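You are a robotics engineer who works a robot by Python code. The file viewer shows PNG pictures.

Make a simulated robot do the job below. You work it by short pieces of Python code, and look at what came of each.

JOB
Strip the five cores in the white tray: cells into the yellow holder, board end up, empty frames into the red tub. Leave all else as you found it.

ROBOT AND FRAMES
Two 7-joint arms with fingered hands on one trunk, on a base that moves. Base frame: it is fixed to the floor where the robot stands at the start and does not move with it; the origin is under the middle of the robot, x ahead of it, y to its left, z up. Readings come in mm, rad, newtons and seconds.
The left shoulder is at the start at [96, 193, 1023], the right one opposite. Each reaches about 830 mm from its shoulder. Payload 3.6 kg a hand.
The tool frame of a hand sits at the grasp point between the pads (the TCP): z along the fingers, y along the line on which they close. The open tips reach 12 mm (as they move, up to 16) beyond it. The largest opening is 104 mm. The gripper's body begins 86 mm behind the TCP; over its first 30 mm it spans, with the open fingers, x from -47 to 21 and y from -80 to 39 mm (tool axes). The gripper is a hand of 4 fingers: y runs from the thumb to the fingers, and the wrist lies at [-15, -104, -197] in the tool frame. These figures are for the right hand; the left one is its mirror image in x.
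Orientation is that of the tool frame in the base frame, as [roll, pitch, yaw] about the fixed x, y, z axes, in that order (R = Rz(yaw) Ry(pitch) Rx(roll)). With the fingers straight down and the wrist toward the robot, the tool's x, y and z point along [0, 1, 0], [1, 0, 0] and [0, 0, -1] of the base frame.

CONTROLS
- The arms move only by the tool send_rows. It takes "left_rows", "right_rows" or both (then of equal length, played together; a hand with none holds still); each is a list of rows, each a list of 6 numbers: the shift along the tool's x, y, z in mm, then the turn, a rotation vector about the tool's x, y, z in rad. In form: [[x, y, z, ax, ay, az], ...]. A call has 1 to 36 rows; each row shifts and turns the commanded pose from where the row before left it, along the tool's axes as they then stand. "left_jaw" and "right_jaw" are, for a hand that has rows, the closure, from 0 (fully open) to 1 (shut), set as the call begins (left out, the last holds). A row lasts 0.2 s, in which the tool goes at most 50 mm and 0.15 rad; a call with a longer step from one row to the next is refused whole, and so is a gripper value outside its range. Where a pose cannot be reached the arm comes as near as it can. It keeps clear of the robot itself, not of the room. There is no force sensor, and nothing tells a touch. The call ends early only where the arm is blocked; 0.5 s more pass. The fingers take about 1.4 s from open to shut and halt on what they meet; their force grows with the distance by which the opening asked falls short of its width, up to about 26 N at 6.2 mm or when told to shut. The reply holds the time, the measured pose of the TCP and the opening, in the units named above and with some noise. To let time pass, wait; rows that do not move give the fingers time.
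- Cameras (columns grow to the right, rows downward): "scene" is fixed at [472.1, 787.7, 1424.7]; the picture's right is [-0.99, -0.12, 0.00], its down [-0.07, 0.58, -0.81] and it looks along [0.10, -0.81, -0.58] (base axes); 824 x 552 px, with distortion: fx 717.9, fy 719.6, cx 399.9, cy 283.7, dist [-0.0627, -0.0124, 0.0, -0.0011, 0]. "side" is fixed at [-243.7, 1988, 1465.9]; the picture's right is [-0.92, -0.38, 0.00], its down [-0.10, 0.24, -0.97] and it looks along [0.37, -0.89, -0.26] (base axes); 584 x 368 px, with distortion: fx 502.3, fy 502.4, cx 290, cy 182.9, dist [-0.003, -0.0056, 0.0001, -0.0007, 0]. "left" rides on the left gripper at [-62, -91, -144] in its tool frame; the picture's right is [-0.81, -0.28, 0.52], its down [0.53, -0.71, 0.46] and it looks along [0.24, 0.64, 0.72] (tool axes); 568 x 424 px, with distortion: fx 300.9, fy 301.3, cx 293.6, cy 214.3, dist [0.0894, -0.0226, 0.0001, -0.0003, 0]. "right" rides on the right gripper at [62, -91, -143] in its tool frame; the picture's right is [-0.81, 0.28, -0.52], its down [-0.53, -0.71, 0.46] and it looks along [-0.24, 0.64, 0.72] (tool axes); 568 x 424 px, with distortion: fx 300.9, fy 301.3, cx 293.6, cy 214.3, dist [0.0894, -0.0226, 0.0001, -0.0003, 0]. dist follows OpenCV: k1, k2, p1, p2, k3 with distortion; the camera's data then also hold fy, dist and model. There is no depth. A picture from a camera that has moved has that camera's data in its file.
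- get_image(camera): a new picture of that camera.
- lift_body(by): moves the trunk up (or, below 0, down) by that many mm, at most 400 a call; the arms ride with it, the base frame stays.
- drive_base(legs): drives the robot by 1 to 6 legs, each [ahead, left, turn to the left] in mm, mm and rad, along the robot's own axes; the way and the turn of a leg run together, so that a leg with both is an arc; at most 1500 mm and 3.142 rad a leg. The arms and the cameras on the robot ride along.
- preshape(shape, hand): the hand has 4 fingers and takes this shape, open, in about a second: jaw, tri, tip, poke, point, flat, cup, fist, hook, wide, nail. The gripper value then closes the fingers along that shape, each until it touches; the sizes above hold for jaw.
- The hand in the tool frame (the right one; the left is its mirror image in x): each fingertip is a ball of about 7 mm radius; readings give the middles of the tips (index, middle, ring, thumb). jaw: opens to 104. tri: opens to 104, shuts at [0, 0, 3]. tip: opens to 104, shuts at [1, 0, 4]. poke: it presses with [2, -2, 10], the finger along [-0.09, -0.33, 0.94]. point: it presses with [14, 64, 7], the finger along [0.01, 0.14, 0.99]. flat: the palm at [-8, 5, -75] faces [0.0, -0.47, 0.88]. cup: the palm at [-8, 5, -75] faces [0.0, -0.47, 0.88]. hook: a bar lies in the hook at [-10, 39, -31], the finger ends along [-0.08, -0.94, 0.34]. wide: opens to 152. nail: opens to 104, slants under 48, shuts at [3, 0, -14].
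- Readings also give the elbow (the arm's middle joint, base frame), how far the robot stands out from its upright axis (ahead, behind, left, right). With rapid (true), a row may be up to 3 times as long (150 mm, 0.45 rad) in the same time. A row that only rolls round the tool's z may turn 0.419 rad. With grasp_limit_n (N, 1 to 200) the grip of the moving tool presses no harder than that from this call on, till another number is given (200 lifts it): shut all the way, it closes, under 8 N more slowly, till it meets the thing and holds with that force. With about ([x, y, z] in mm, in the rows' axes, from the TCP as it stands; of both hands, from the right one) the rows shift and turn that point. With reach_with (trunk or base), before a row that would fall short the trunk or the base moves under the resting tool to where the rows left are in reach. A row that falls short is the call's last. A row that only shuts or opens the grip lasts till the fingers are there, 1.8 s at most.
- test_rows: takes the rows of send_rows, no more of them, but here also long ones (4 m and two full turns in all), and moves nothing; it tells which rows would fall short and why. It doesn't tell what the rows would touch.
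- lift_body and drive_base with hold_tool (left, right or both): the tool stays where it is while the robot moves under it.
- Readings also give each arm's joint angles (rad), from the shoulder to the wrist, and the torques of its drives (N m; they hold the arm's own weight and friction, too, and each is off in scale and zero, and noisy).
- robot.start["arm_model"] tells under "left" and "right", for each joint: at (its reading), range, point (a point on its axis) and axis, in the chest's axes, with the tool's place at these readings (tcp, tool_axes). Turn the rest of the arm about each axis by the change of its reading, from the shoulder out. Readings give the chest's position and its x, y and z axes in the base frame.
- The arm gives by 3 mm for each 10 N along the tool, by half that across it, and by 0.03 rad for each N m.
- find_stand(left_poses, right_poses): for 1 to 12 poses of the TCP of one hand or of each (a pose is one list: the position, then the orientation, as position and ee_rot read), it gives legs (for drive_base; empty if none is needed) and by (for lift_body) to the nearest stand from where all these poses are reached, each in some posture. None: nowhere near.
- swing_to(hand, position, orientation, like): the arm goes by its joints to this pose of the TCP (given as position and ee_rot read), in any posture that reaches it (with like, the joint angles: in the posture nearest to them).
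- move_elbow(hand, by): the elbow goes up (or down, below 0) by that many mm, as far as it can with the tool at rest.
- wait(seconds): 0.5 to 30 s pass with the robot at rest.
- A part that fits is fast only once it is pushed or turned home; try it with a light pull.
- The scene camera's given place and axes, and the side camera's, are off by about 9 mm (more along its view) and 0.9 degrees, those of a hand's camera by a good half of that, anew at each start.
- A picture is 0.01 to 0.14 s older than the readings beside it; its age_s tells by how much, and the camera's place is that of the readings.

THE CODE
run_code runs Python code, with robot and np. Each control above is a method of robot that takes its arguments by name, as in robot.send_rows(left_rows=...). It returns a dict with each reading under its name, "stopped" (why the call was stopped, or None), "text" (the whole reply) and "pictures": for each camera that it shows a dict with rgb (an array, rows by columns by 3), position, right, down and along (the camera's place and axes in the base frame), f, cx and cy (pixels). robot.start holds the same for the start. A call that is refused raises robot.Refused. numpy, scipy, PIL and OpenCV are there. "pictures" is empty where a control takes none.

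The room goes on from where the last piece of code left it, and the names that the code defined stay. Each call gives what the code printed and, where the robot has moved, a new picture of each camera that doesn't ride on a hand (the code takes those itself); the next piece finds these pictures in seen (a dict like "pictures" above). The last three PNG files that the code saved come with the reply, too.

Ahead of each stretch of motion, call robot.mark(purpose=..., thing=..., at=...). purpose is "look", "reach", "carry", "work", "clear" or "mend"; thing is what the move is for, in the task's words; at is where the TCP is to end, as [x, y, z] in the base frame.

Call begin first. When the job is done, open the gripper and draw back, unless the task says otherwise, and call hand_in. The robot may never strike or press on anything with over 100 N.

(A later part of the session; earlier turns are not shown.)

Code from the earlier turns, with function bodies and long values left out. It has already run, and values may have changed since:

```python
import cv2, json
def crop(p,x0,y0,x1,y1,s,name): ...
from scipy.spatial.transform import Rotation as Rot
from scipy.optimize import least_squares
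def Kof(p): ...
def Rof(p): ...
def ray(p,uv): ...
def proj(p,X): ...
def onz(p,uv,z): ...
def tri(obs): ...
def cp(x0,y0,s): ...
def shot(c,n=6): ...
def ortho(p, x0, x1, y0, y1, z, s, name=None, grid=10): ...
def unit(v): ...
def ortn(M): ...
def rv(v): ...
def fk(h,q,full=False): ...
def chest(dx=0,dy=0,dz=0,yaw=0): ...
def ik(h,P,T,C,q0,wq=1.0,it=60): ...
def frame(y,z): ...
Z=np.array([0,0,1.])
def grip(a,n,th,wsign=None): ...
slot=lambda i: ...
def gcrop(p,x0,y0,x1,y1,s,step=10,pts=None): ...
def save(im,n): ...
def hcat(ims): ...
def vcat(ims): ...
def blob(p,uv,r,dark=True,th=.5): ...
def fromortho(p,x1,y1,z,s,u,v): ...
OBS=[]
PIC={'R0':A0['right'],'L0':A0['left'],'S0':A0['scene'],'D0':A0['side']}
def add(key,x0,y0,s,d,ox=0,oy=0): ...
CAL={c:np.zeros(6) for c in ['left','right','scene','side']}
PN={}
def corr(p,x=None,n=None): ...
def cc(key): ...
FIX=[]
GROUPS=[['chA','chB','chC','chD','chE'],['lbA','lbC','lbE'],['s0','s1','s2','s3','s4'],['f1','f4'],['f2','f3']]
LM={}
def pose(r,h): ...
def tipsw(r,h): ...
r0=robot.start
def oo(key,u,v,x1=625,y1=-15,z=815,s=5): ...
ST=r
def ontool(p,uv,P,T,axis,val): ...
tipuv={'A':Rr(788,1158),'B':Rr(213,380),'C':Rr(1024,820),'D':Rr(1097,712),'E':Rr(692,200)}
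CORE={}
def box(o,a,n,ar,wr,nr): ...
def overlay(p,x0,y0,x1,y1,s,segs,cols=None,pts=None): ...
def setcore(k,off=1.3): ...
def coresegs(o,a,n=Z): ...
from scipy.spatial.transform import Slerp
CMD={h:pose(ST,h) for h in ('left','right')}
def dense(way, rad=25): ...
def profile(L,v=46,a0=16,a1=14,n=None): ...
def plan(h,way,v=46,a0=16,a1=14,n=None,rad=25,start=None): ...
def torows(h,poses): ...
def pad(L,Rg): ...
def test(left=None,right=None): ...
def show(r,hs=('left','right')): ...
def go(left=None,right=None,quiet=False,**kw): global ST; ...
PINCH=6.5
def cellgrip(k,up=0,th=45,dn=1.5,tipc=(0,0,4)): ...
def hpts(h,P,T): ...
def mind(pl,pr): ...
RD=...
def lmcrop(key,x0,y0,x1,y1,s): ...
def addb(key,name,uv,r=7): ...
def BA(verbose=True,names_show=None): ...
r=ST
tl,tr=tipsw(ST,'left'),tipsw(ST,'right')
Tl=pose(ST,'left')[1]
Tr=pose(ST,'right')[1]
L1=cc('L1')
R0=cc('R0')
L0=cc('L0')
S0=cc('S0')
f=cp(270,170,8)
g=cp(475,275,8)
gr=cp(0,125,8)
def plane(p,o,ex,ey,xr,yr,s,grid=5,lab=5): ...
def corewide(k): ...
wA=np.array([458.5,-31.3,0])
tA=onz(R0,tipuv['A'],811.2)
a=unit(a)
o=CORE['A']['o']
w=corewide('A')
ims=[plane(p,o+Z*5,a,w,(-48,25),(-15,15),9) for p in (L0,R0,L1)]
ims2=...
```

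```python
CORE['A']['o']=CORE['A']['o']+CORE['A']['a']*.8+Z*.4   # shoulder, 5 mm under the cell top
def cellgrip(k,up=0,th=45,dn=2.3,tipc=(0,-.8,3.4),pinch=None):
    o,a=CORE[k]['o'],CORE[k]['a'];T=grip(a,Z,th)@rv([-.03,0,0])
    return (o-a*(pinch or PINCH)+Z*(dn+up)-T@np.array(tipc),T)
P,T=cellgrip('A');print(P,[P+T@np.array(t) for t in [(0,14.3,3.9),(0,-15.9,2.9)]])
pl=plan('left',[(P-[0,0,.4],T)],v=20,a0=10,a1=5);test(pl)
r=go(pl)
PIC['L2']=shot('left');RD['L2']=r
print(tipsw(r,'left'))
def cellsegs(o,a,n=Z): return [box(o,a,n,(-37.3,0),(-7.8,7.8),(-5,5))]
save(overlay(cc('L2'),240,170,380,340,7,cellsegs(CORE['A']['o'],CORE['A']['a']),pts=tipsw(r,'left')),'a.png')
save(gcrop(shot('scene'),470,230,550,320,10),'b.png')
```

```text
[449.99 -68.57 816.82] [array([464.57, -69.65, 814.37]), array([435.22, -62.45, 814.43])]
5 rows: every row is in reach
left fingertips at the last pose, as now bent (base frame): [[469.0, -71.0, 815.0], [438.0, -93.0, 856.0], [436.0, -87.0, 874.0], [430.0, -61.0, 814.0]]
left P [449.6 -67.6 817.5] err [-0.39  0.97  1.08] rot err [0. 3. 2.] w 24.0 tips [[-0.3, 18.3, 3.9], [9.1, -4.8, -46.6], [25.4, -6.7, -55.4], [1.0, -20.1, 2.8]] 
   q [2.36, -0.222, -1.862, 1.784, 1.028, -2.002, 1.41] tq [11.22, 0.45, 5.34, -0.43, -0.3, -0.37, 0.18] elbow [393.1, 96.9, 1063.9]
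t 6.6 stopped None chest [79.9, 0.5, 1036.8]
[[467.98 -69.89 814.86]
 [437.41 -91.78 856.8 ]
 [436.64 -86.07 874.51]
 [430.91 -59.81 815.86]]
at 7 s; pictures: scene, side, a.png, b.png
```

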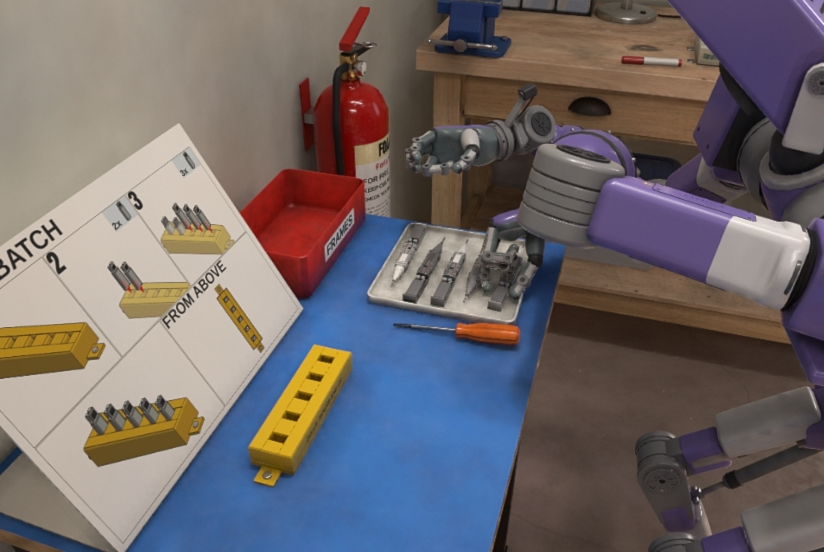

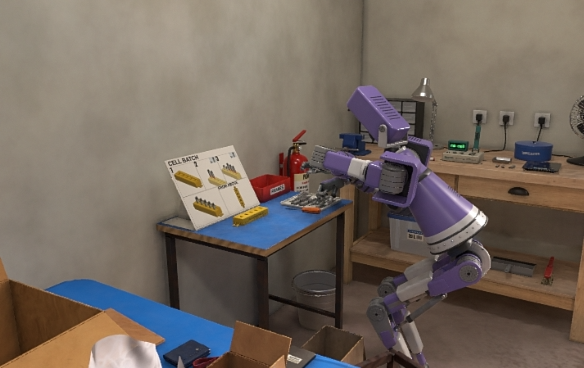

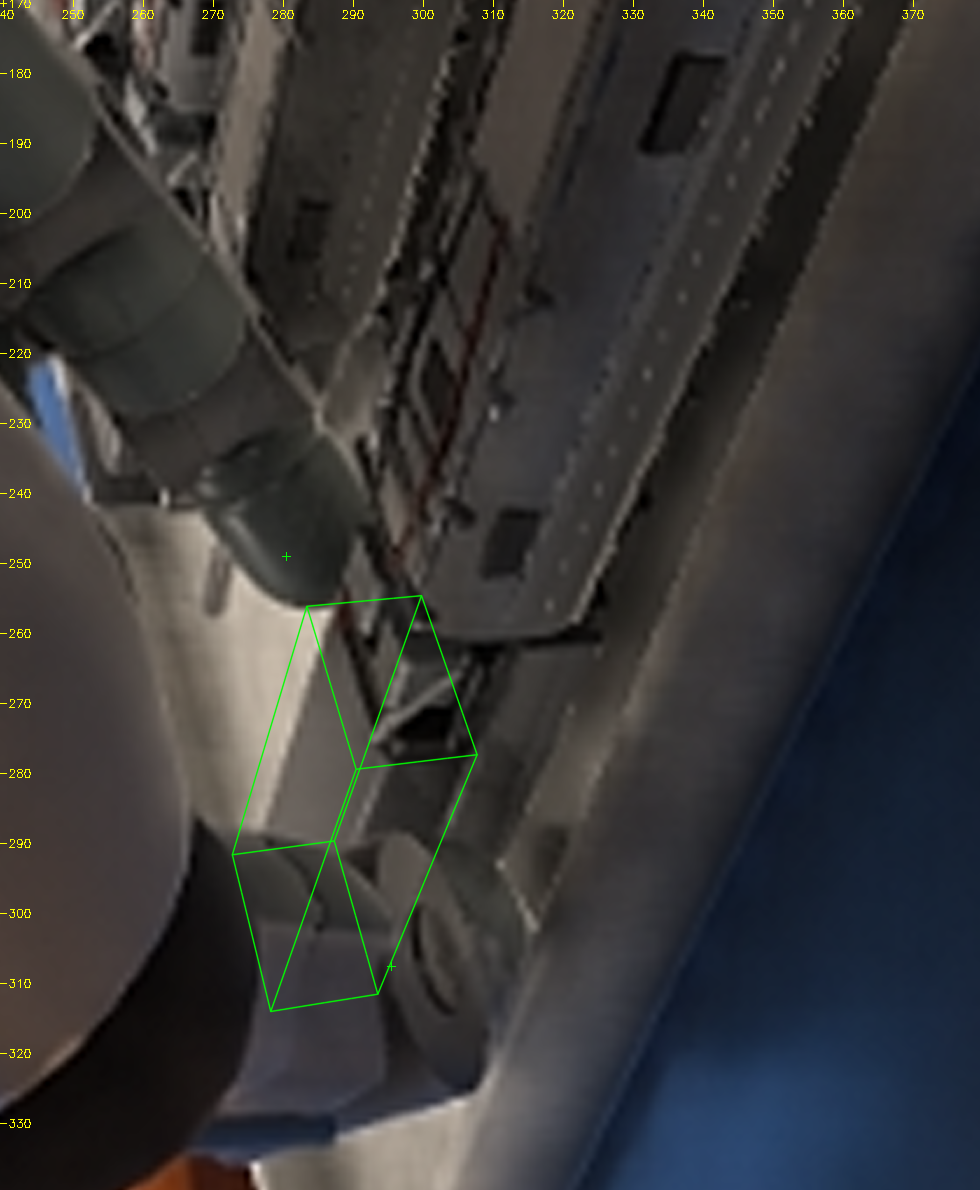

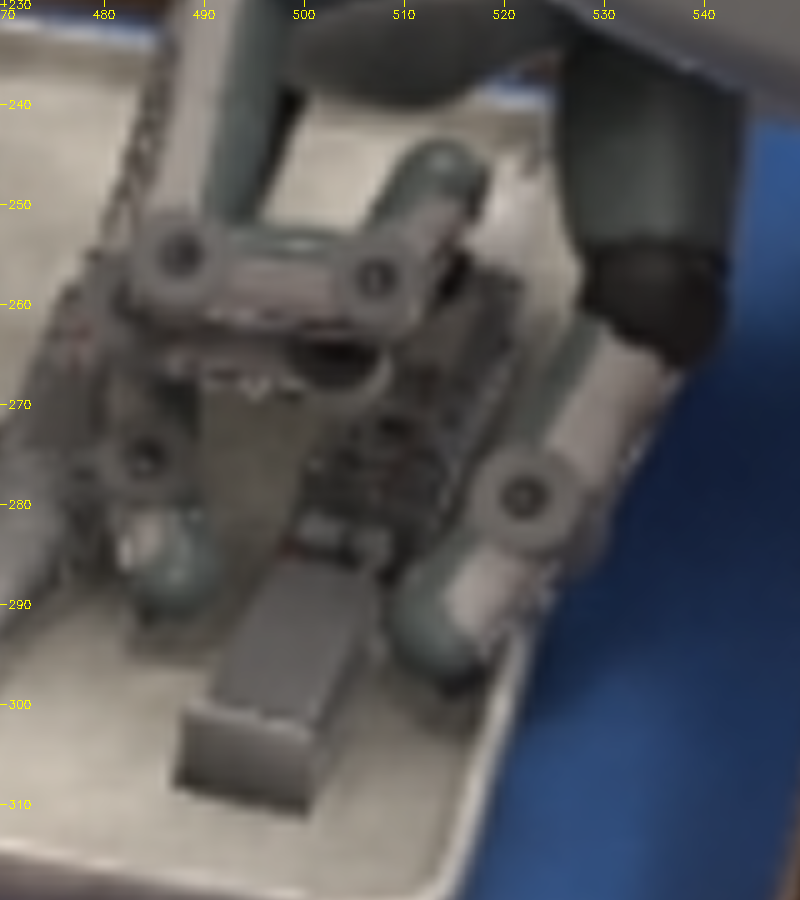

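```python
def camtool(p,r,h):
    P,T=pose(r,h);return T.T@(p['position']-P),T.T@Rof(p)
for key,r_,h in [('L0',r0,'left'),('L1',RD['L1'],'left'),('L2',RD['L2'],'left'),('R0',r0,'right'),('R1',RD['R1'],'right')]:
    a_,b_=camtool(PIC[key],r_,h);print(key,a_,np.round(b_.T.ravel()*1000),PIC[key]['sd'],PIC[key]['age_s'])
q=shot('left',1);print(q['position'],PIC['L2']['position'])
save(lmcrop('L2',200,0,420,290,4.5),'a.png')
```

```text
L0 [ -62.74  -90.96 -144.38] [-810. -274.  519.  534. -712.  456.  244.  646.  723.] [0. 0. 0.] 0.048
L1 [ -60.87  -90.64 -141.44] [-811. -275.  517.  532. -715.  454.  244.  643.  726.] [0. 0. 0.] 0.035
L2 [ -63.85  -90.25 -142.49] [-811. -274.  516.  532. -713.  458.  242.  646.  724.] [0. 0. 0.] 0.041
R0 [  63.23  -91.32 -142.96] [-811.  277. -515. -533. -713.  456. -241.  644.  726.] [0. 0. 0.] 0.041
R1 [  64.4   -91.91 -143.03] [-810.  275. -517. -533. -713.  455. -244.  645.  725.] [0. 0. 0.] 0.028
[ 323.7 -184.9  871.5] [ 323.7 -184.9  871.5]
at 7 s; pictures: a.png
```

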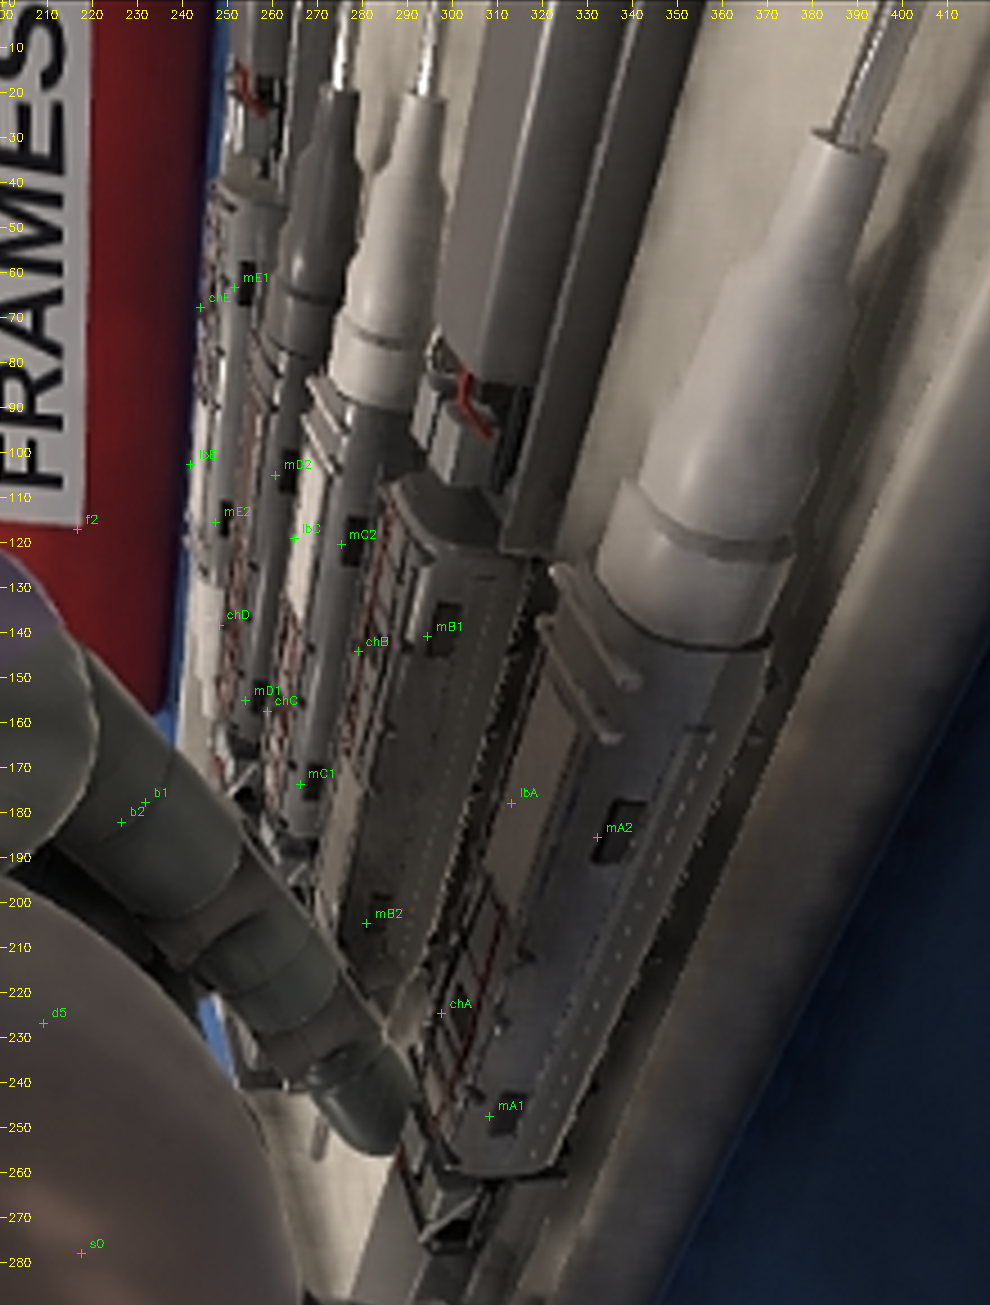

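```python
Mr=ortn(np.array([[-811,276,-516],[-533,-713,456],[-243,645,724.5]]).T/1000)
Ml=ortn(np.array([[-811,-276,516],[533,-713,456],[243,645,724.5]]).T/1000)
NOM={'left':(np.array([-62.3,-91,-143.5]),Ml),'right':(np.array([62.3,-91,-143.5]),Mr)}
def fuse(p,r):
    h=p['cam'];P,T=pose(r,h);c,M=NOM[h]
    if 'raw' not in p:p['raw']=(p['position'].copy(),Rof(p))
    Tc=p['raw'][1]@M.T;T2=Rot.from_matrix([T,Tc]).mean().as_matrix();Pc=p['raw'][0]-T2@c
    P2=.6*P+.4*Pc;p['position']=P2+T2@c;p['right'],p['down'],p['along']=(T2@M).T;p['rd']=r;return p
def camnom(h,P,T,p):
    q=dict(p);c,M=NOM[h];q['position']=P+T@c;q['right'],q['down'],q['along']=(T@M).T;return q
def intool(p): return corr(camnom(p['cam'],np.zeros(3),np.eye(3),p))   # calibrated camera in the tool frame
def toolpose(key):
    q=cc(key);t=intool(PIC[key]);T=Rof(q)@Rof(t).T;return q['position']-T@t['position'],T
for key,r_ in [('L0',r0),('L1',RD['L1']),('L2',RD['L2']),('R0',r0),('R1',RD['R1'])]:fuse(PIC[key],r_)
def fixtool(key,uv,pt,sig):
    p=PIC[key];c,M=NOM[p['cam']];T=Rof(p)@M.T;P=p['position']-T@c;return (key,np.array(uv,float),P+T@np.array(pt),sig,1)
tpl=np.array(RD['L1']['left_fingertips']);tpr=np.array(RD['R1']['right_fingertips'])
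def tw(key,i):
    p=PIC[key];c,M=NOM[p['cam']];T=Rof(p)@M.T;P=p['position']-T@c;return P+T@np.array(p['rd'][p['cam']+'_fingertips'][i])
FIX[:]=[('S0',np.array([434.5,208.5]),tw('L0',2),1.2),
 ('S0',np.array([490.3,261.7]),tw('L1',0),1.2),('S0',np.array([518,266.5]),tw('L1',3),1.2),('S0',np.array([517,220.5]),tw('L1',2),1.5),
 ('S0',np.array([416.7,156.5]),tw('R1',0),1.4),('S0',np.array([416,168]),tw('R1',1),1.4),('S0',np.array([456.7,167.5]),tw('R1',3),1.4),
 ('S0',np.array([486.2,285.5]),tw('L2',0),1.2),('S0',np.array([513.5,291.5]),tw('L2',3),1.2),
 fixtool('L1',[284.6,246.1],tpl[0]+[0,0,.7],1.3),fixtool('R1',[289.3,229.1],tpr[0]+[0,0,.7],1.6),fixtool('R1',[309.6,240.9],tpr[1]+[0,0,.7],1.6)]
add('L2',200,0,4.5,dict(f2=(83,525),mE1=(247,284),mE2=(226,518),mC2=(353,541),mB1=(442,629),mD2=(289,472),mC1=(314,779)))
add('L2',240,170,7,dict(mA1=(509,543),mA2=(683,105),mB2=(308,231),chA=(436,383)))
PN.clear();BA(names_show=['ch','s0','s4'])
for k in ['L0','L1','L2','R0','R1']:
    P,T=toolpose(k);P1,T1=pose(PIC[k]['rd'],PIC[k]['cam']);print(k,P,P-P1)
P,T=toolpose('L2');print('cmd',CMD['left'][0]);tp=P+np.array(RD['L2']['left_fingertips'])@T.T;print(tp)
L0,R0,L1,L2c=cc('L0'),cc('R0'),cc('L1'),cc('L2')
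o=CORE['A']['o'];a=CORE['A']['a'];w=corewide('A')
ims=[plane(p,o+Z*5,a,w,(-48,25),(-15,15),9) for p in (L0,R0,L1)]
ims2=[plane(L1,o-w*7.8,a,Z,(-48,25),(-15,15),9),plane(L2c,o-w*7.8,a,Z,(-48,25),(-15,15),9),plane(L2c,o-w*9.7,a,Z,(-48,25),(-15,15),9)]
save(hcat([vcat(ims),vcat(ims2)]),'a.png')
```

```text
L0 rms 0.19 pn [-0.32  0.3  -0.3   0.11 -0.41  0.48] []
L1 rms 0.20 pn [ 0.48  0.21  0.46 -0.21  0.87  0.08] []
  fix L1 [-0.03  0.31]
L2 rms 0.27 pn [-0.11 -0.57 -0.01 -0.12  0.04 -0.6 ] [('mB2', array([0.3, 1. ]))]
R0 rms 0.19 pn [ 0.04  0.   -0.06 -0.58 -0.79  0.81] []
R1 rms 0.14 pn [ 0.05  0.27 -0.09 -0.4   0.17 -0.58] []
  fix R1 [ 0.51 -1.17]
  fix R1 [-0.18 -0.22]
S0 rms 0.19 pn [0. 0. 0. 0. 0. 0.] []
  fix S0 [-0.14  0.45]
  fix S0 [ 0.73 -0.04]
  fix S0 [-0.01 -0.5 ]
  fix S0 [-1.06 -0.42]
  fix S0 [-0.66  0.36]
  fix S0 [-0.22 -0.67]
  fix S0 [-0.22  0.2 ]
  fix S0 [1.56 1.48]
  fix S0 [-0.12  0.88]
left [ 0.64  2.03  7.25 -4.56  5.45 -0.48] sd [0.64 0.76 0.96 2.55 2.   2.14]
right [ 3.85 -1.9  -6.66 -5.4  -5.75  2.54] sd [0.9  0.73 1.06 1.96 2.69 2.3 ]
scene [ -3.17  -1.16   2.16   1.3  -13.49   0.12] sd [2.56 2.33 3.11 2.29 2.47 1.97]
chE [ 594.98 -154.09  818.54] [0.7 0.6 0.6]
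chD [ 564.54 -107.61  818.53] [0.6 0.6 0.6]
chC [ 524.75 -106.79  818.58] [0.6 0.6 0.6]
chB [ 481.94 -130.53  818.7 ] [0.7 0.6 0.6]
chA [ 439.17 -105.68  818.56] [0.6 0.6 0.6]
s0 [664.43 128.61 828.32] [0.9 0.9 0.8]
s4 [688.13 263.53 828.32] [1.1 1.3 0.9]
L0 [ 475.2    58.09 1027.22] [-0.2   0.29  0.72]
L1 [448.05 -67.25 861.22] [ 0.35  1.35 -0.88]
L2 [450.18 -68.33 816.84] [ 0.58 -0.73 -0.66]
R0 [ 405.08 -263.32  964.19] [-0.32  0.48 -0.31]
R1 [ 556.19 -185.58  948.45] [-0.61  0.32  0.55]
cmd [449.99 -68.57 816.42]
[[468.56 -70.62 814.21]
 [437.96 -92.46 856.15]
 [437.17 -86.73 873.86]
 [431.48 -60.54 815.17]]
at 7 s; pictures: a.png
```

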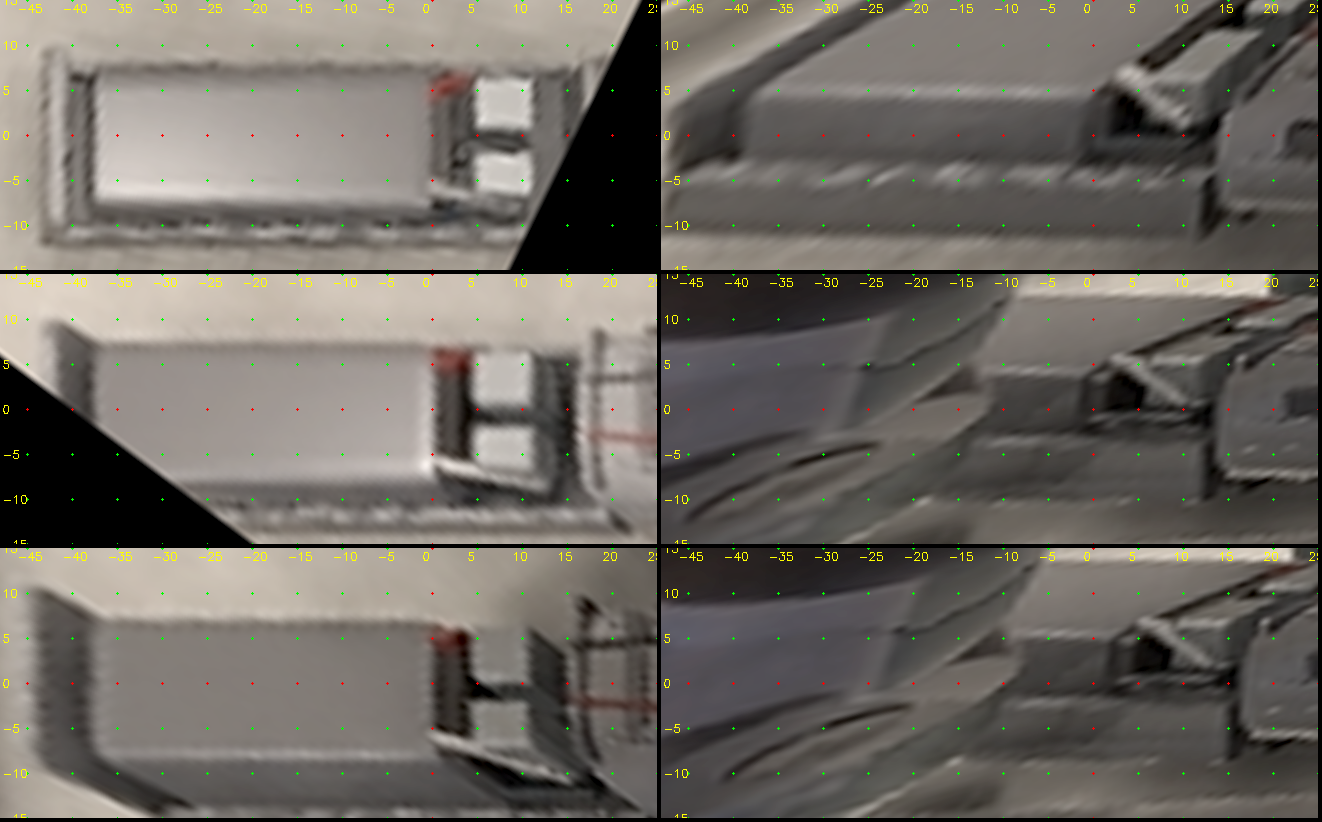

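```python
P,T=CMD['left']
r=go([(P-[0,0,.5],T)]+[(P-[0,0,.5],T)]*2,left_jaw=1.0)
PIC['L3']=fuse(shot('left'),r)
def bright(im,g=.7): return np.clip(255*(im/255.)**g,0,255).astype(np.uint8)
save(hcat([bright(gcrop(PIC['L3'],240,190,350,330,6)),bright(gcrop(shot('scene'),470,240,550,320,10))]),'a.png')
```

```text
left P [449.8 -67.7 818.2] err [-0.19  0.87  2.28] rot err [ 0. -1.  3.] w 14.4 tips [[-2.4, 11.2, 3.1], [9.2, -3.1, -56.0], [24.5, -6.2, -63.7], [-0.4, -13.5, 1.7]] 
   q [2.361, -0.222, -1.862, 1.784, 1.028, -2.005, 1.412] tq [10.06, 1.11, 5.2, 0.09, -0.01, 0.41, 0.27] elbow [389.5, 98.2, 1063.5]
t 8.3 stopped None chest [79.7, 0.7, 1036.9]
at 8 s; pictures: scene, side, a.png
```

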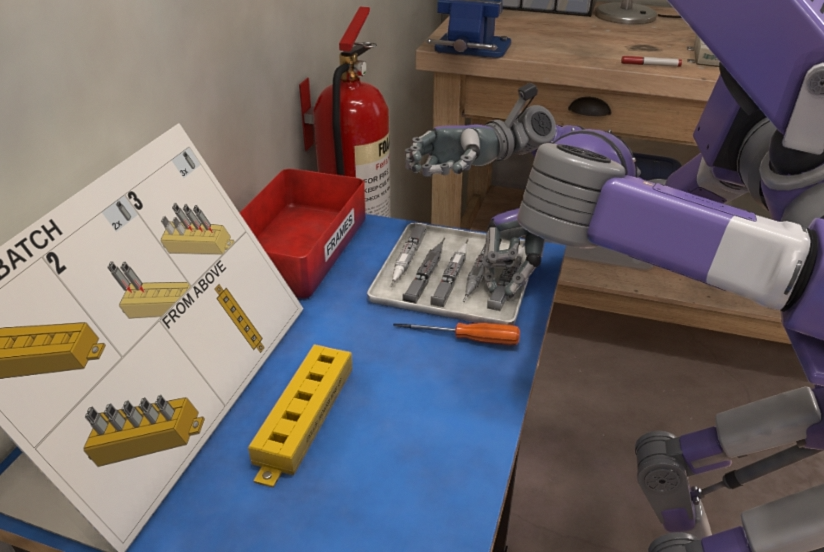

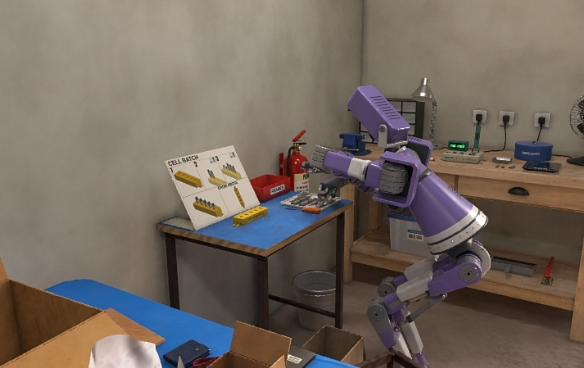

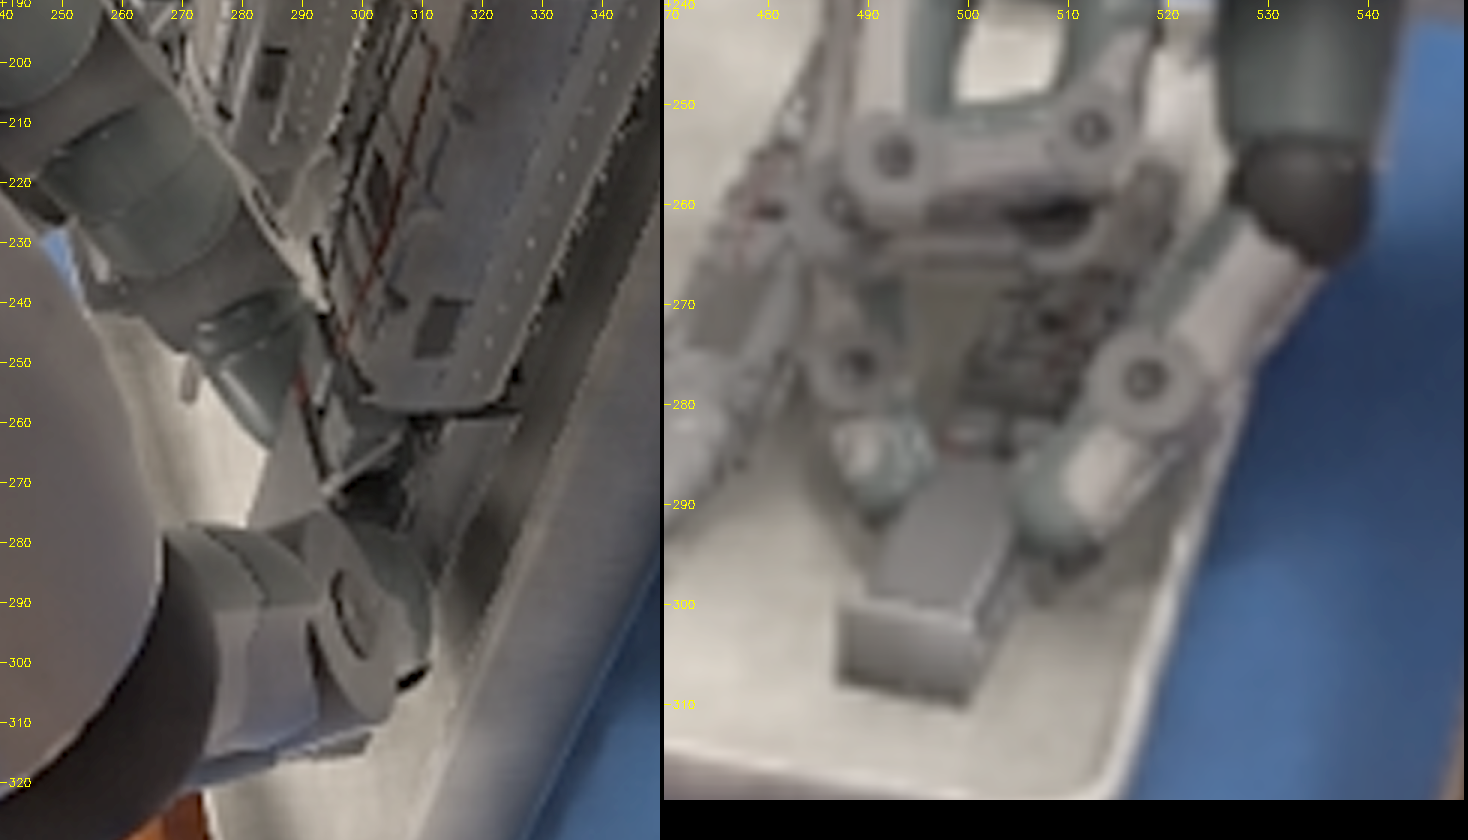

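```python
robot.mark(purpose='carry',thing='first core, held by its cell',at=[600,60,940])
P,T=CMD['left']
r=go(plan('left',[(P+[0,0,22],T)],v=10,a0=5,a1=8))
PIC['L4']=fuse(shot('left'),r)
save(hcat([bright(gcrop(PIC['L4'],230,0,430,330,3)),bright(gcrop(PIC['L4'],260,220,340,320,9))]),'a.png');save(bright(gcrop(shot('scene'),460,220,550,320,10)),'b.png')
```

```text
left P [448.8 -67.9 837.8] err [-1.19  0.67 -0.12] rot err [0. 2. 1.] w 13.2 tips [[-0.8, 12.4, 3.6], [8.3, -1.6, -59.3], [24.5, -4.0, -66.2], [-1.3, -13.5, 1.8]] 
   q [2.405, -0.211, -1.824, 1.796, 1.066, -2.012, 1.393] tq [12.28, 1.28, 5.6, -0.75, -0.44, -0.65, 0.11] elbow [390.9, 100.8, 1073.3]
t 9.3 stopped None chest [79.8, 0.5, 1037.1]
at 9 s; pictures: scene, side, a.png, b.png
```

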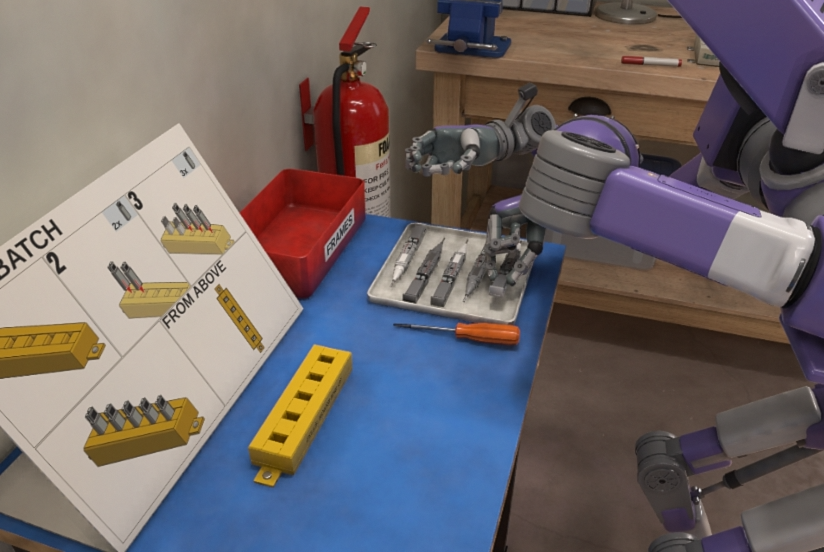

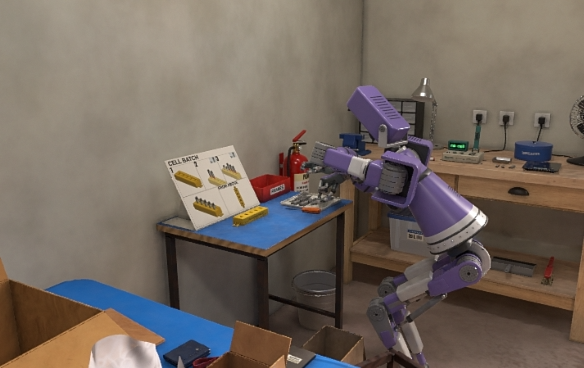

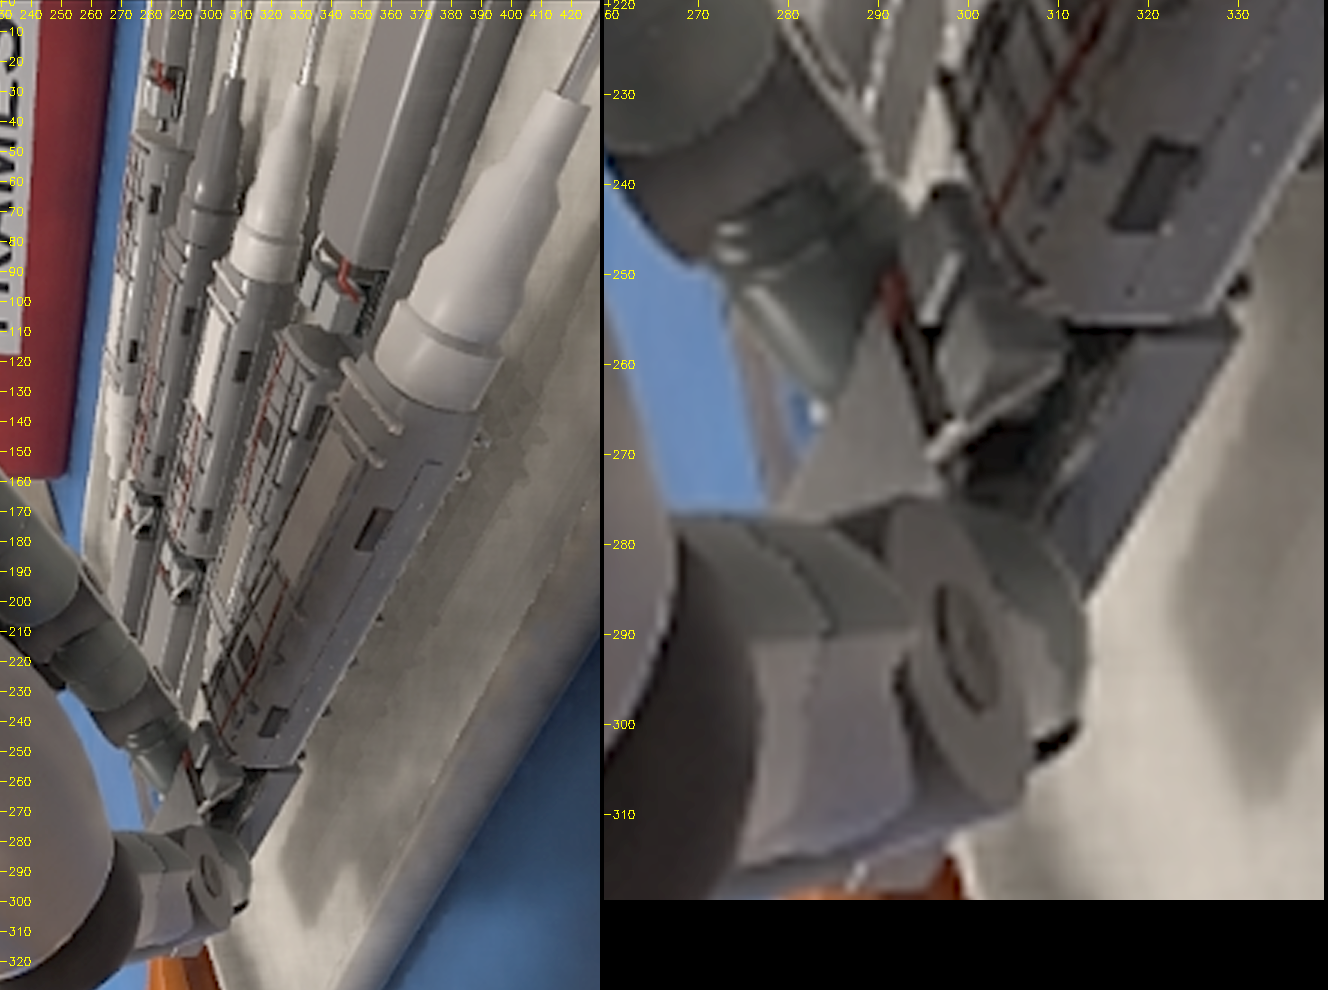

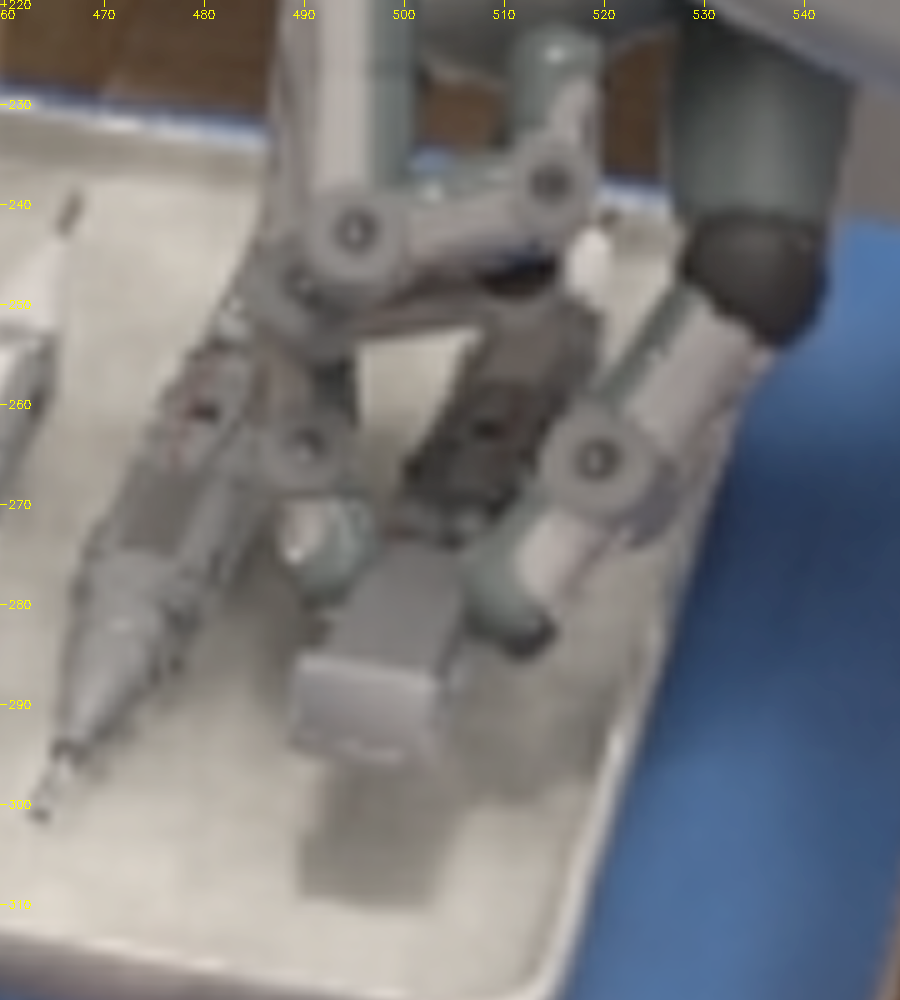

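```python
o=CORE['A']['o'];a=CORE['A']['a']
FA=np.array([a,np.cross(Z,a),Z]).T   # core axes: a, n x a, n
L1=cc('L1');L2c=cc('L2');R0=cc('R0')
f=cp(270,170,8);gr=cp(0,125,8);f2=cp(200,0,4.5);f3=cp(240,170,7);f0=cp(0,0,2.4)
ex={'nose':tri([(L1,f0(1212,114)),(L2c,f2(852,140)),(R0,gr(1150,1160))]),'white':tri([(L1,f(746,738)),(R0,gr(266,465)),(L2c,f3(378,739))]),'red':tri([(L1,f(690,615)),(R0,gr(390,420)),(L2c,f3(343,615))]),'railend':tri([(L1,f(1012,640)),(L2c,f3(600,640)),(R0,gr(360,640))])}
MOD={k:FA.T@(LM[k]-o) for k in ['chA','mA1','mA2','lbA']}
for k,v in ex.items():MOD[k]=FA.T@(v[0]-o);print(k,v[1])
print(MOD)
def fitpose(obs,o0,F0,sp=5,sr=.2):
    # obs: list of (camera, model point, uv)
    def res(x):
        F=rv(x[3:])@F0;return np.r_[np.concatenate([(proj(p,o0+x[:3]+F@m)[0]-uv)/.4 for p,m,uv in obs]),x[:3]/sp,x[3:]/sr]
    s=least_squares(res,np.zeros(6),x_scale=[1,1,1,.01,.01,.01]);sd=np.sqrt(np.diag(np.linalg.inv(s.jac.T@s.jac)))
    print('res px',np.round(s.fun[:-6]*.4,1),'sd',sd[:3],np.degrees(sd[3:]));return o0+s.x[:3],rv(s.x[3:])@F0
g=cp(230,0,3);g2=cp(260,220,9);L4=cc('L4')
obs=[(L4,MOD['mA2'],g(372,529)),(L4,MOD['mA1'],g2(1156-604,187)),(L4,MOD['chA'],g(245,655)),(L4,MOD['nose'],g(566,97)),(L4,MOD['white'],g2(932-604,458)),(L4,MOD['red'],g2(892-604,288)),(L4,MOD['railend'],g2(1238-604,326)),(S0,MOD['chA'],cp(460,220,10)(490,425))]
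o4,F4=fitpose(obs,o+[0,0,20],FA)
print(o4,F4[:,0],'rot in core axes deg',np.degrees(Rot.from_matrix(FA.T@F4).as_rotvec()))
print('tips in core frame',(tipsw(ST,'left')-o4)@F4)
print('body front bottom z',(o4+F4@[78,0,-8.3])[2],'tip',(o4+F4@[131,0,-2])[2])
```

```text
nose [0.23 0.24 0.39]
white [0.13 0.22 0.34]
red [0.29 0.63 0.34]
railend [0.14 0.21 0.3 ]
{'chA': array([34.55, -0.89,  6.46]), 'mA1': array([ 28.38, -10.14,   2.45]), 'mA2': array([ 66.23, -10.19,   2.29]), 'lbA': array([62.54, -0.73,  6.09]), 'nose': array([115.5 ,  -0.64,  -1.21]), 'white': array([ 0.18, -5.98,  4.48]), 'red': array([1.  , 5.32, 4.42]), 'railend': array([15.39, -9.62, -8.54])}
res px [ 0.4  0.5 -0.4 -0.2 -0.2 -0.7 -0.1 -0.2  0.4 -0.8 -0.3  0.9 -0.1  0.3  0.2  1. ] sd [0.18 0.11 0.16] [0.25 0.72 0.25]
[448.53 -73.14 831.42] [-0.21 -0.97 -0.1 ] rot in core axes deg [0.51 5.84 1.41]
tips in core frame [[ -6.91  11.69   2.7 ]
 [ 25.07  -4.41  57.05]
 [ 16.75  -6.65  72.59]
 [ -6.5  -14.26   3.44]]
body front bottom z 815.2302060161028 tip 816.1097275062871
at 9 s; pictures: none, as the robot has not moved
```

```python
hd=unit(LM['s4']-LM['s0']);hd[2]=0;hd=unit(hd);hw=np.cross(hd,Z)
P4,T4=toolpose('L4');INH=(T4.T@(o4-P4),T4.T@F4)   # core frame in the tool frame
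print(INH)
TLi=grip(Z,hd,45)@rv([-.03,0,0])
HL=np.array([600,60,960.])
def coreat(P,T,inh): return P+T@inh[0],T@inh[1]
def framegrip(o,F,back=0,aa=27.5,nn=-3):
    a,n=F[:,0],F[:,2];w=F[:,1] if F[0,1]>0 else -F[:,1];T=frame(w,n)
    return (o+a*aa+n*(nn-back)-T@np.array([0,-.3,3.6]),T)
oc,Fc=coreat(HL,TLi,INH);print(oc,Fc)
P,T=CMD['left']
Tm=Slerp([0,1],Rot.from_matrix([T,TLi]))(.2).as_matrix()
pl=plan('left',[(P+[12,14,32],Tm),(HL,TLi)],v=42,a0=10,a1=12)
pr=plan('right',[framegrip(oc,Fc,50)],n=8)
pr=[CMD['right']]*(len(pl)-len(pr)+1)+pr
print(len(pl),len(pr),mind(pl,pr))
d=pad(pl,pr)
for (p,t),(p2,t2) in zip(d['left'],d['right']):
    o_,F_=coreat(p,t,INH);B,rb=hpts('right',p2,t2);pts_=o_+np.outer(np.linspace(-42,131,12),F_[:,0])
    print(round(pts_[:,2].min()),round((np.linalg.norm(pts_[:,None]-B[None],axis=2)-rb).min()),end=' | ')
test(pl,pr)
q=ST['right_joint angles']
C=(np.array(ST['chest position']),ortn(np.array(ST['chest axes']).T))
for p,t in pr: q,e,m,pt=ik('right',p,t,C,q,0,20)
print(q,pt[3],pt[5])
```

```text
(array([-8.4 ,  1.  ,  0.83]), array([[-0.78,  0.02,  0.63],
       [ 0.04,  1.  ,  0.01],
       [-0.63,  0.04, -0.78]]))
[599.88  53.41 965.37] [[ 0.01  0.99  0.16]
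 [-0.1  -0.16  0.98]
 [ 0.99 -0.02  0.1 ]]
16 17 [ 74.  75.  80.  89.  95. 103. 114. 128. 143. 149. 144. 126. 106.  85.  64.  49.  41.]
825 119 | 839 111 | 847 100 | 855 81 | 860 65 | 865 59 | 870 67 | 875 81 | 881 96 | 888 110 | 894 115 | 901 109 | 909 99 | 916 84 | 921 66 | 924 52 | 924 42 | 17 rows: every row is in reach
left fingertips at the last pose, as now bent (base frame): [[611.0, 54.0, 959.0], [604.0, 108.0, 996.0], [605.0, 125.0, 990.0], [587.0, 60.0, 960.0]]
right fingertips at the last pose, as now bent (base frame): [[622.0, -6.0, 995.0], [622.0, -4.0, 978.0], [575.0, -55.0, 956.0], [561.0, 4.0, 987.0]]
[ 1.1   0.28 -0.25  2.03  0.91 -0.76  1.38] [ 254.88 -271.71  767.13] [ 456.05 -180.34  954.2 ]
at 9 s; pictures: scene, side
```

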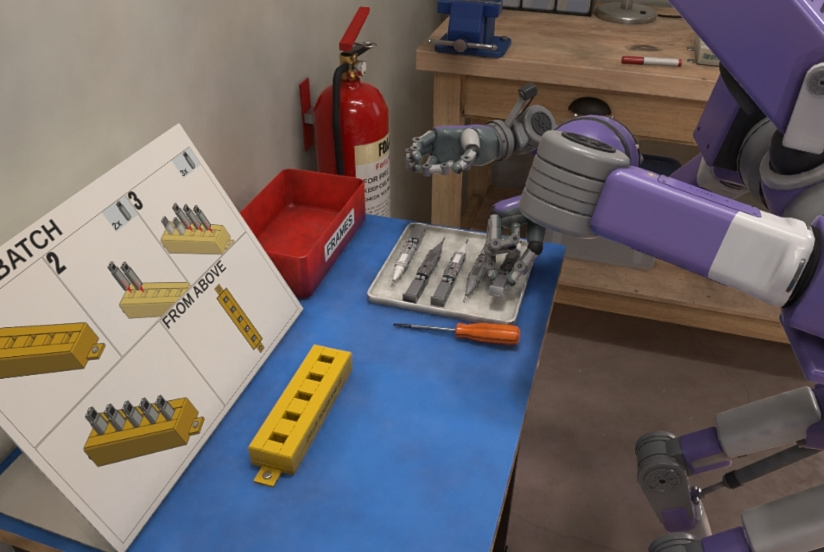

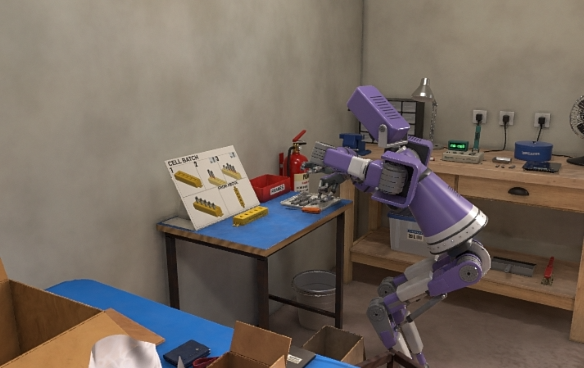

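```python
S0=cc('S0')
tc=onz(S0,(565,244),800.5);te=onz(S0,(492,548),800.5);tr_=onz(S0,(366,215),800.5);print('table corner',tc,te,tr_)
def fore_clear(el,wr):
    A=np.linspace(el,wr,30);e1=unit(te-tc);e2=unit(tr_-tc);u=(A-tc)@e1;v=(A-tc)@e2
    return np.sqrt(np.minimum(u,0)**2+np.minimum(v,0)**2+np.maximum(A[:,2]-801,0)**2).min()
HL=np.array([550,60,965.])
oc,Fc=coreat(HL,TLi,INH)
P,T=CMD['left']
pl=plan('left',[(P+[8,18,32],Tm),(HL,TLi)],v=42,a0=10,a1=12)
pr=plan('right',[framegrip(oc,Fc,50)],n=7)
pr=[CMD['right']]*(len(pl)-len(pr)+1)+pr
d=pad(pl,pr);print(mind(pl,pr));cl=[]
for (p,t),(p2,t2) in zip(d['left'],d['right']):
    o_,F_=coreat(p,t,INH);B,rb=hpts('right',p2,t2);pts_=o_+np.outer(np.linspace(-42,131,12),F_[:,0])
    cl.append(round((np.linalg.norm(pts_[:,None]-B[None],axis=2)-rb).min()))
print(cl)
q=ST['right_joint angles']
for p,t in pr: q,e,m,pt=ik('right',p,t,C,q,0,20)
fc=fore_clear(pt[3],pt[5]);print(q,pt[3],pt[5],fc)
if min(cl)>35 and fc>70:
    robot.mark(purpose='carry',thing='first core, held by its cell',at=[float(x) for x in HL])
    r=go(pl,pr,right_jaw=.62)
    PIC['L5']=fuse(shot('left'),r);PIC['R5']=fuse(shot('right'),r);PIC['S5']=shot('scene')
    save(hcat([gcrop(PIC['L5'],180,0,480,424,2.4,20),gcrop(PIC['R5'],100,0,400,424,2.4,20)]),'a.png')
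```

```text
table corner [ 347.64 -224.64  800.5 ] [446.88 354.75 800.5 ] [ 684.9  -276.78  800.5 ]
[ 74.  77.  83.  94. 102. 110. 121. 134. 148. 163. 165. 152. 124.  95.  68.  51.  41.]
[120, 112, 102, 85, 73, 70, 77, 94, 112, 132, 142, 138, 120, 97, 72, 53, 42]
[ 0.99  0.3  -0.22  2.23  0.82 -0.83  1.49] [ 226.81 -276.82  753.35] [ 406.05 -180.34  959.21] 61.06717847646631
at 9 s; pictures: none, as the robot has not moved
```

```python
robot.mark(purpose='reach',thing='frame of the first core',at=[float(x) for x in framegrip(oc,Fc)[0]])
r=robot.move_elbow(hand='right',by=140);ST=r;show(r)
q=ST['right_joint angles'];C=(np.array(ST['chest position']),ortn(np.array(ST['chest axes']).T))
for p,t in pr: q,e,m,pt=ik('right',p,t,C,q,0,20)
fc=fore_clear(pt[3],pt[5]);print(q,pt[3],pt[5],fc)
```

```text
left P [448.9 -67.9 837.6] err [-1.09  0.67 -0.32] rot err [0. 2. 1.] w 13.3 tips [[-0.8, 12.4, 3.6], [8.3, -1.6, -59.3], [24.5, -4.0, -66.2], [-1.3, -13.5, 1.8]] 
   q [2.41, -0.211, -1.819, 1.798, 1.068, -2.018, 1.389] tq [12.31, 2.39, 5.61, -0.31, -0.45, -0.59, 0.15] elbow [389.6, 99.7, 1073.8]
right P [ 556.4 -185.2  950. ] err [-0.34  1.03  0.02] rot err [-4. -1. -4.] w 45.8 tips [[8.4, 31.1, 4.7], [-7.5, 31.4, 4.3], [-24.1, -6.7, -55.5], [0.3, -31.0, 3.0]] 
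   q [0.946, 1.223, -0.377, 1.998, 2.431, -0.236, 0.393] tq [8.49, 9.05, 8.27, 2.88, 0.19, 0.27, 0.05] elbow [155.6, -480.3, 917.8]
t 10.9 stopped None chest [80.3, -0.9, 1035.7]
[ 1.98  1.01 -1.54  2.23  2.69  0.49  0.33] [ 283.03 -441.51  980.83] [ 406.04 -180.32  959.19] 158.18725895039972
at 11 s; pictures: scene, side
```

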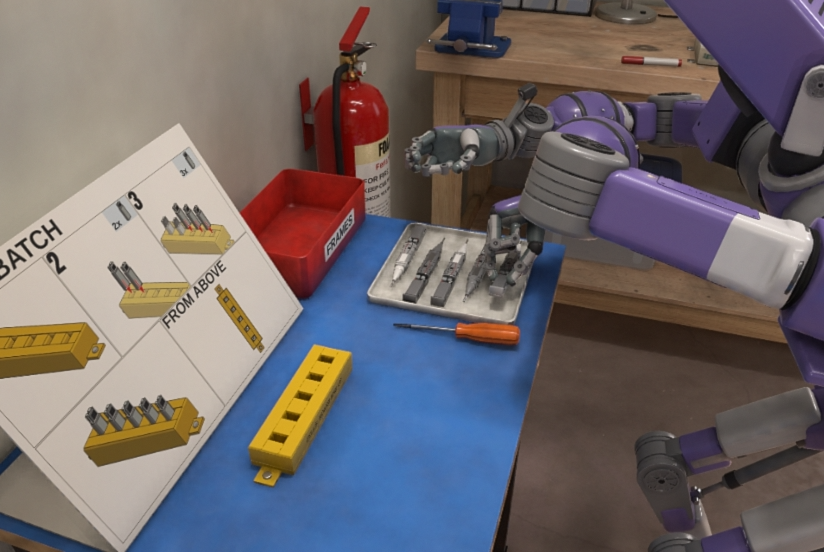

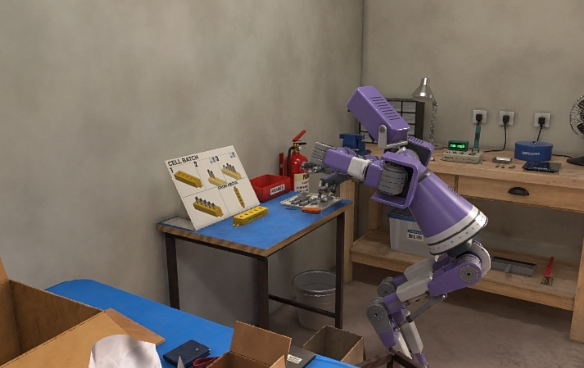

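```python
p=fuse(shot('left'),ST)
def track(p0,p1,uv,r=7,sr=25,guess=None):
    s=4;x0,y0=int(round(uv[0])),int(round(uv[1]));g=np.array(uv if guess is None else guess);x1,y1=int(round(g[0])),int(round(g[1]))
    A=gcrop(p0,x0-r,y0-r,x0+r+1,y0+r+1,s,0);B=gcrop(p1,x1-r-sr,y1-r-sr,x1+r+sr+1,y1+r+sr+1,s,0)
    m=cv2.matchTemplate(B,A,cv2.TM_CCOEFF_NORMED);_,mx,_,l=cv2.minMaxLoc(m)
    return np.array(uv)+[x1-x0+l[0]/s-sr,y1-y0+l[1]/s-sr],mx
sh=[]
for k in ['mA2','mA1','nose']:
    uv=proj(cc('L4'),o4+F4@MOD[k])[0];u2,mx=track(PIC['L4'],p,uv);print(k,u2-uv,mx);sh.append(np.abs(u2-uv).max())
test(pl,pr)
if max(sh)<6:
    robot.mark(purpose='carry',thing='first core, held by its cell',at=[float(x) for x in HL])
    r=go(pl,pr,right_jaw=.62)
    PIC['L5']=fuse(shot('left'),r);PIC['R5']=fuse(shot('right'),r);PIC['S5']=shot('scene')
    save(hcat([gcrop(PIC['L5'],180,0,480,424,2.4,20),gcrop(PIC['R5'],100,0,400,424,2.4,20)]),'a.png')
else: save(gcrop(p,180,0,480,424,2.4,20),'a.png')
```

```text
mA2 [1.   0.25] 0.9427825808525085
mA1 [0.25 0.  ] 0.9392246007919312
nose [1.75 0.5 ] 0.9785692095756531
17 rows: every row is in reach
left fingertips at the last pose, as now bent (base frame): [[561.0, 55.0, 964.0], [554.0, 108.0, 1001.0], [555.0, 125.0, 995.0], [537.0, 60.0, 965.0]]
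right fingertips at the last pose, as now bent (base frame): [[572.0, -6.0, 999.0], [572.0, -4.0, 983.0], [525.0, -54.0, 961.0], [511.0, 4.0, 992.0]]
left P [548.5  60.2 965.9] err [-1.5  0.2  0.9] rot err [-2. -5.  2.] w 12.9 tips [[-2.0, 12.7, 3.9], [7.8, -2.9, -59.0], [25.6, -2.9, -65.5], [-2.8, -13.3, 1.9]] 
   q [2.061, 0.991, -1.166, 1.988, 1.511, -0.873, 1.122] tq [12.05, 0.99, 6.76, 0.64, -0.09, 0.92, 0.15] elbow [285.9, 439.8, 1007.0]
right P [542.4  -3.8 992. ] err [1.25 1.25 0.06] rot err [-4. -2. -1.] w 38.3 tips [[9.4, 27.6, 4.2], [-8.5, 25.5, 4.1], [-24.1, -6.7, -55.5], [-0.7, -27.7, 3.1]] 
   q [1.95, 1.005, -1.51, 2.229, 2.702, 0.476, 0.302] tq [11.25, 1.31, 7.7, 1.98, -0.53, 0.24, -0.02] elbow [281.3, -440.1, 977.4]
t 14.7 stopped None chest [79.2, -0.4, 1037.2]
at 15 s; pictures: scene, side, a.png
```

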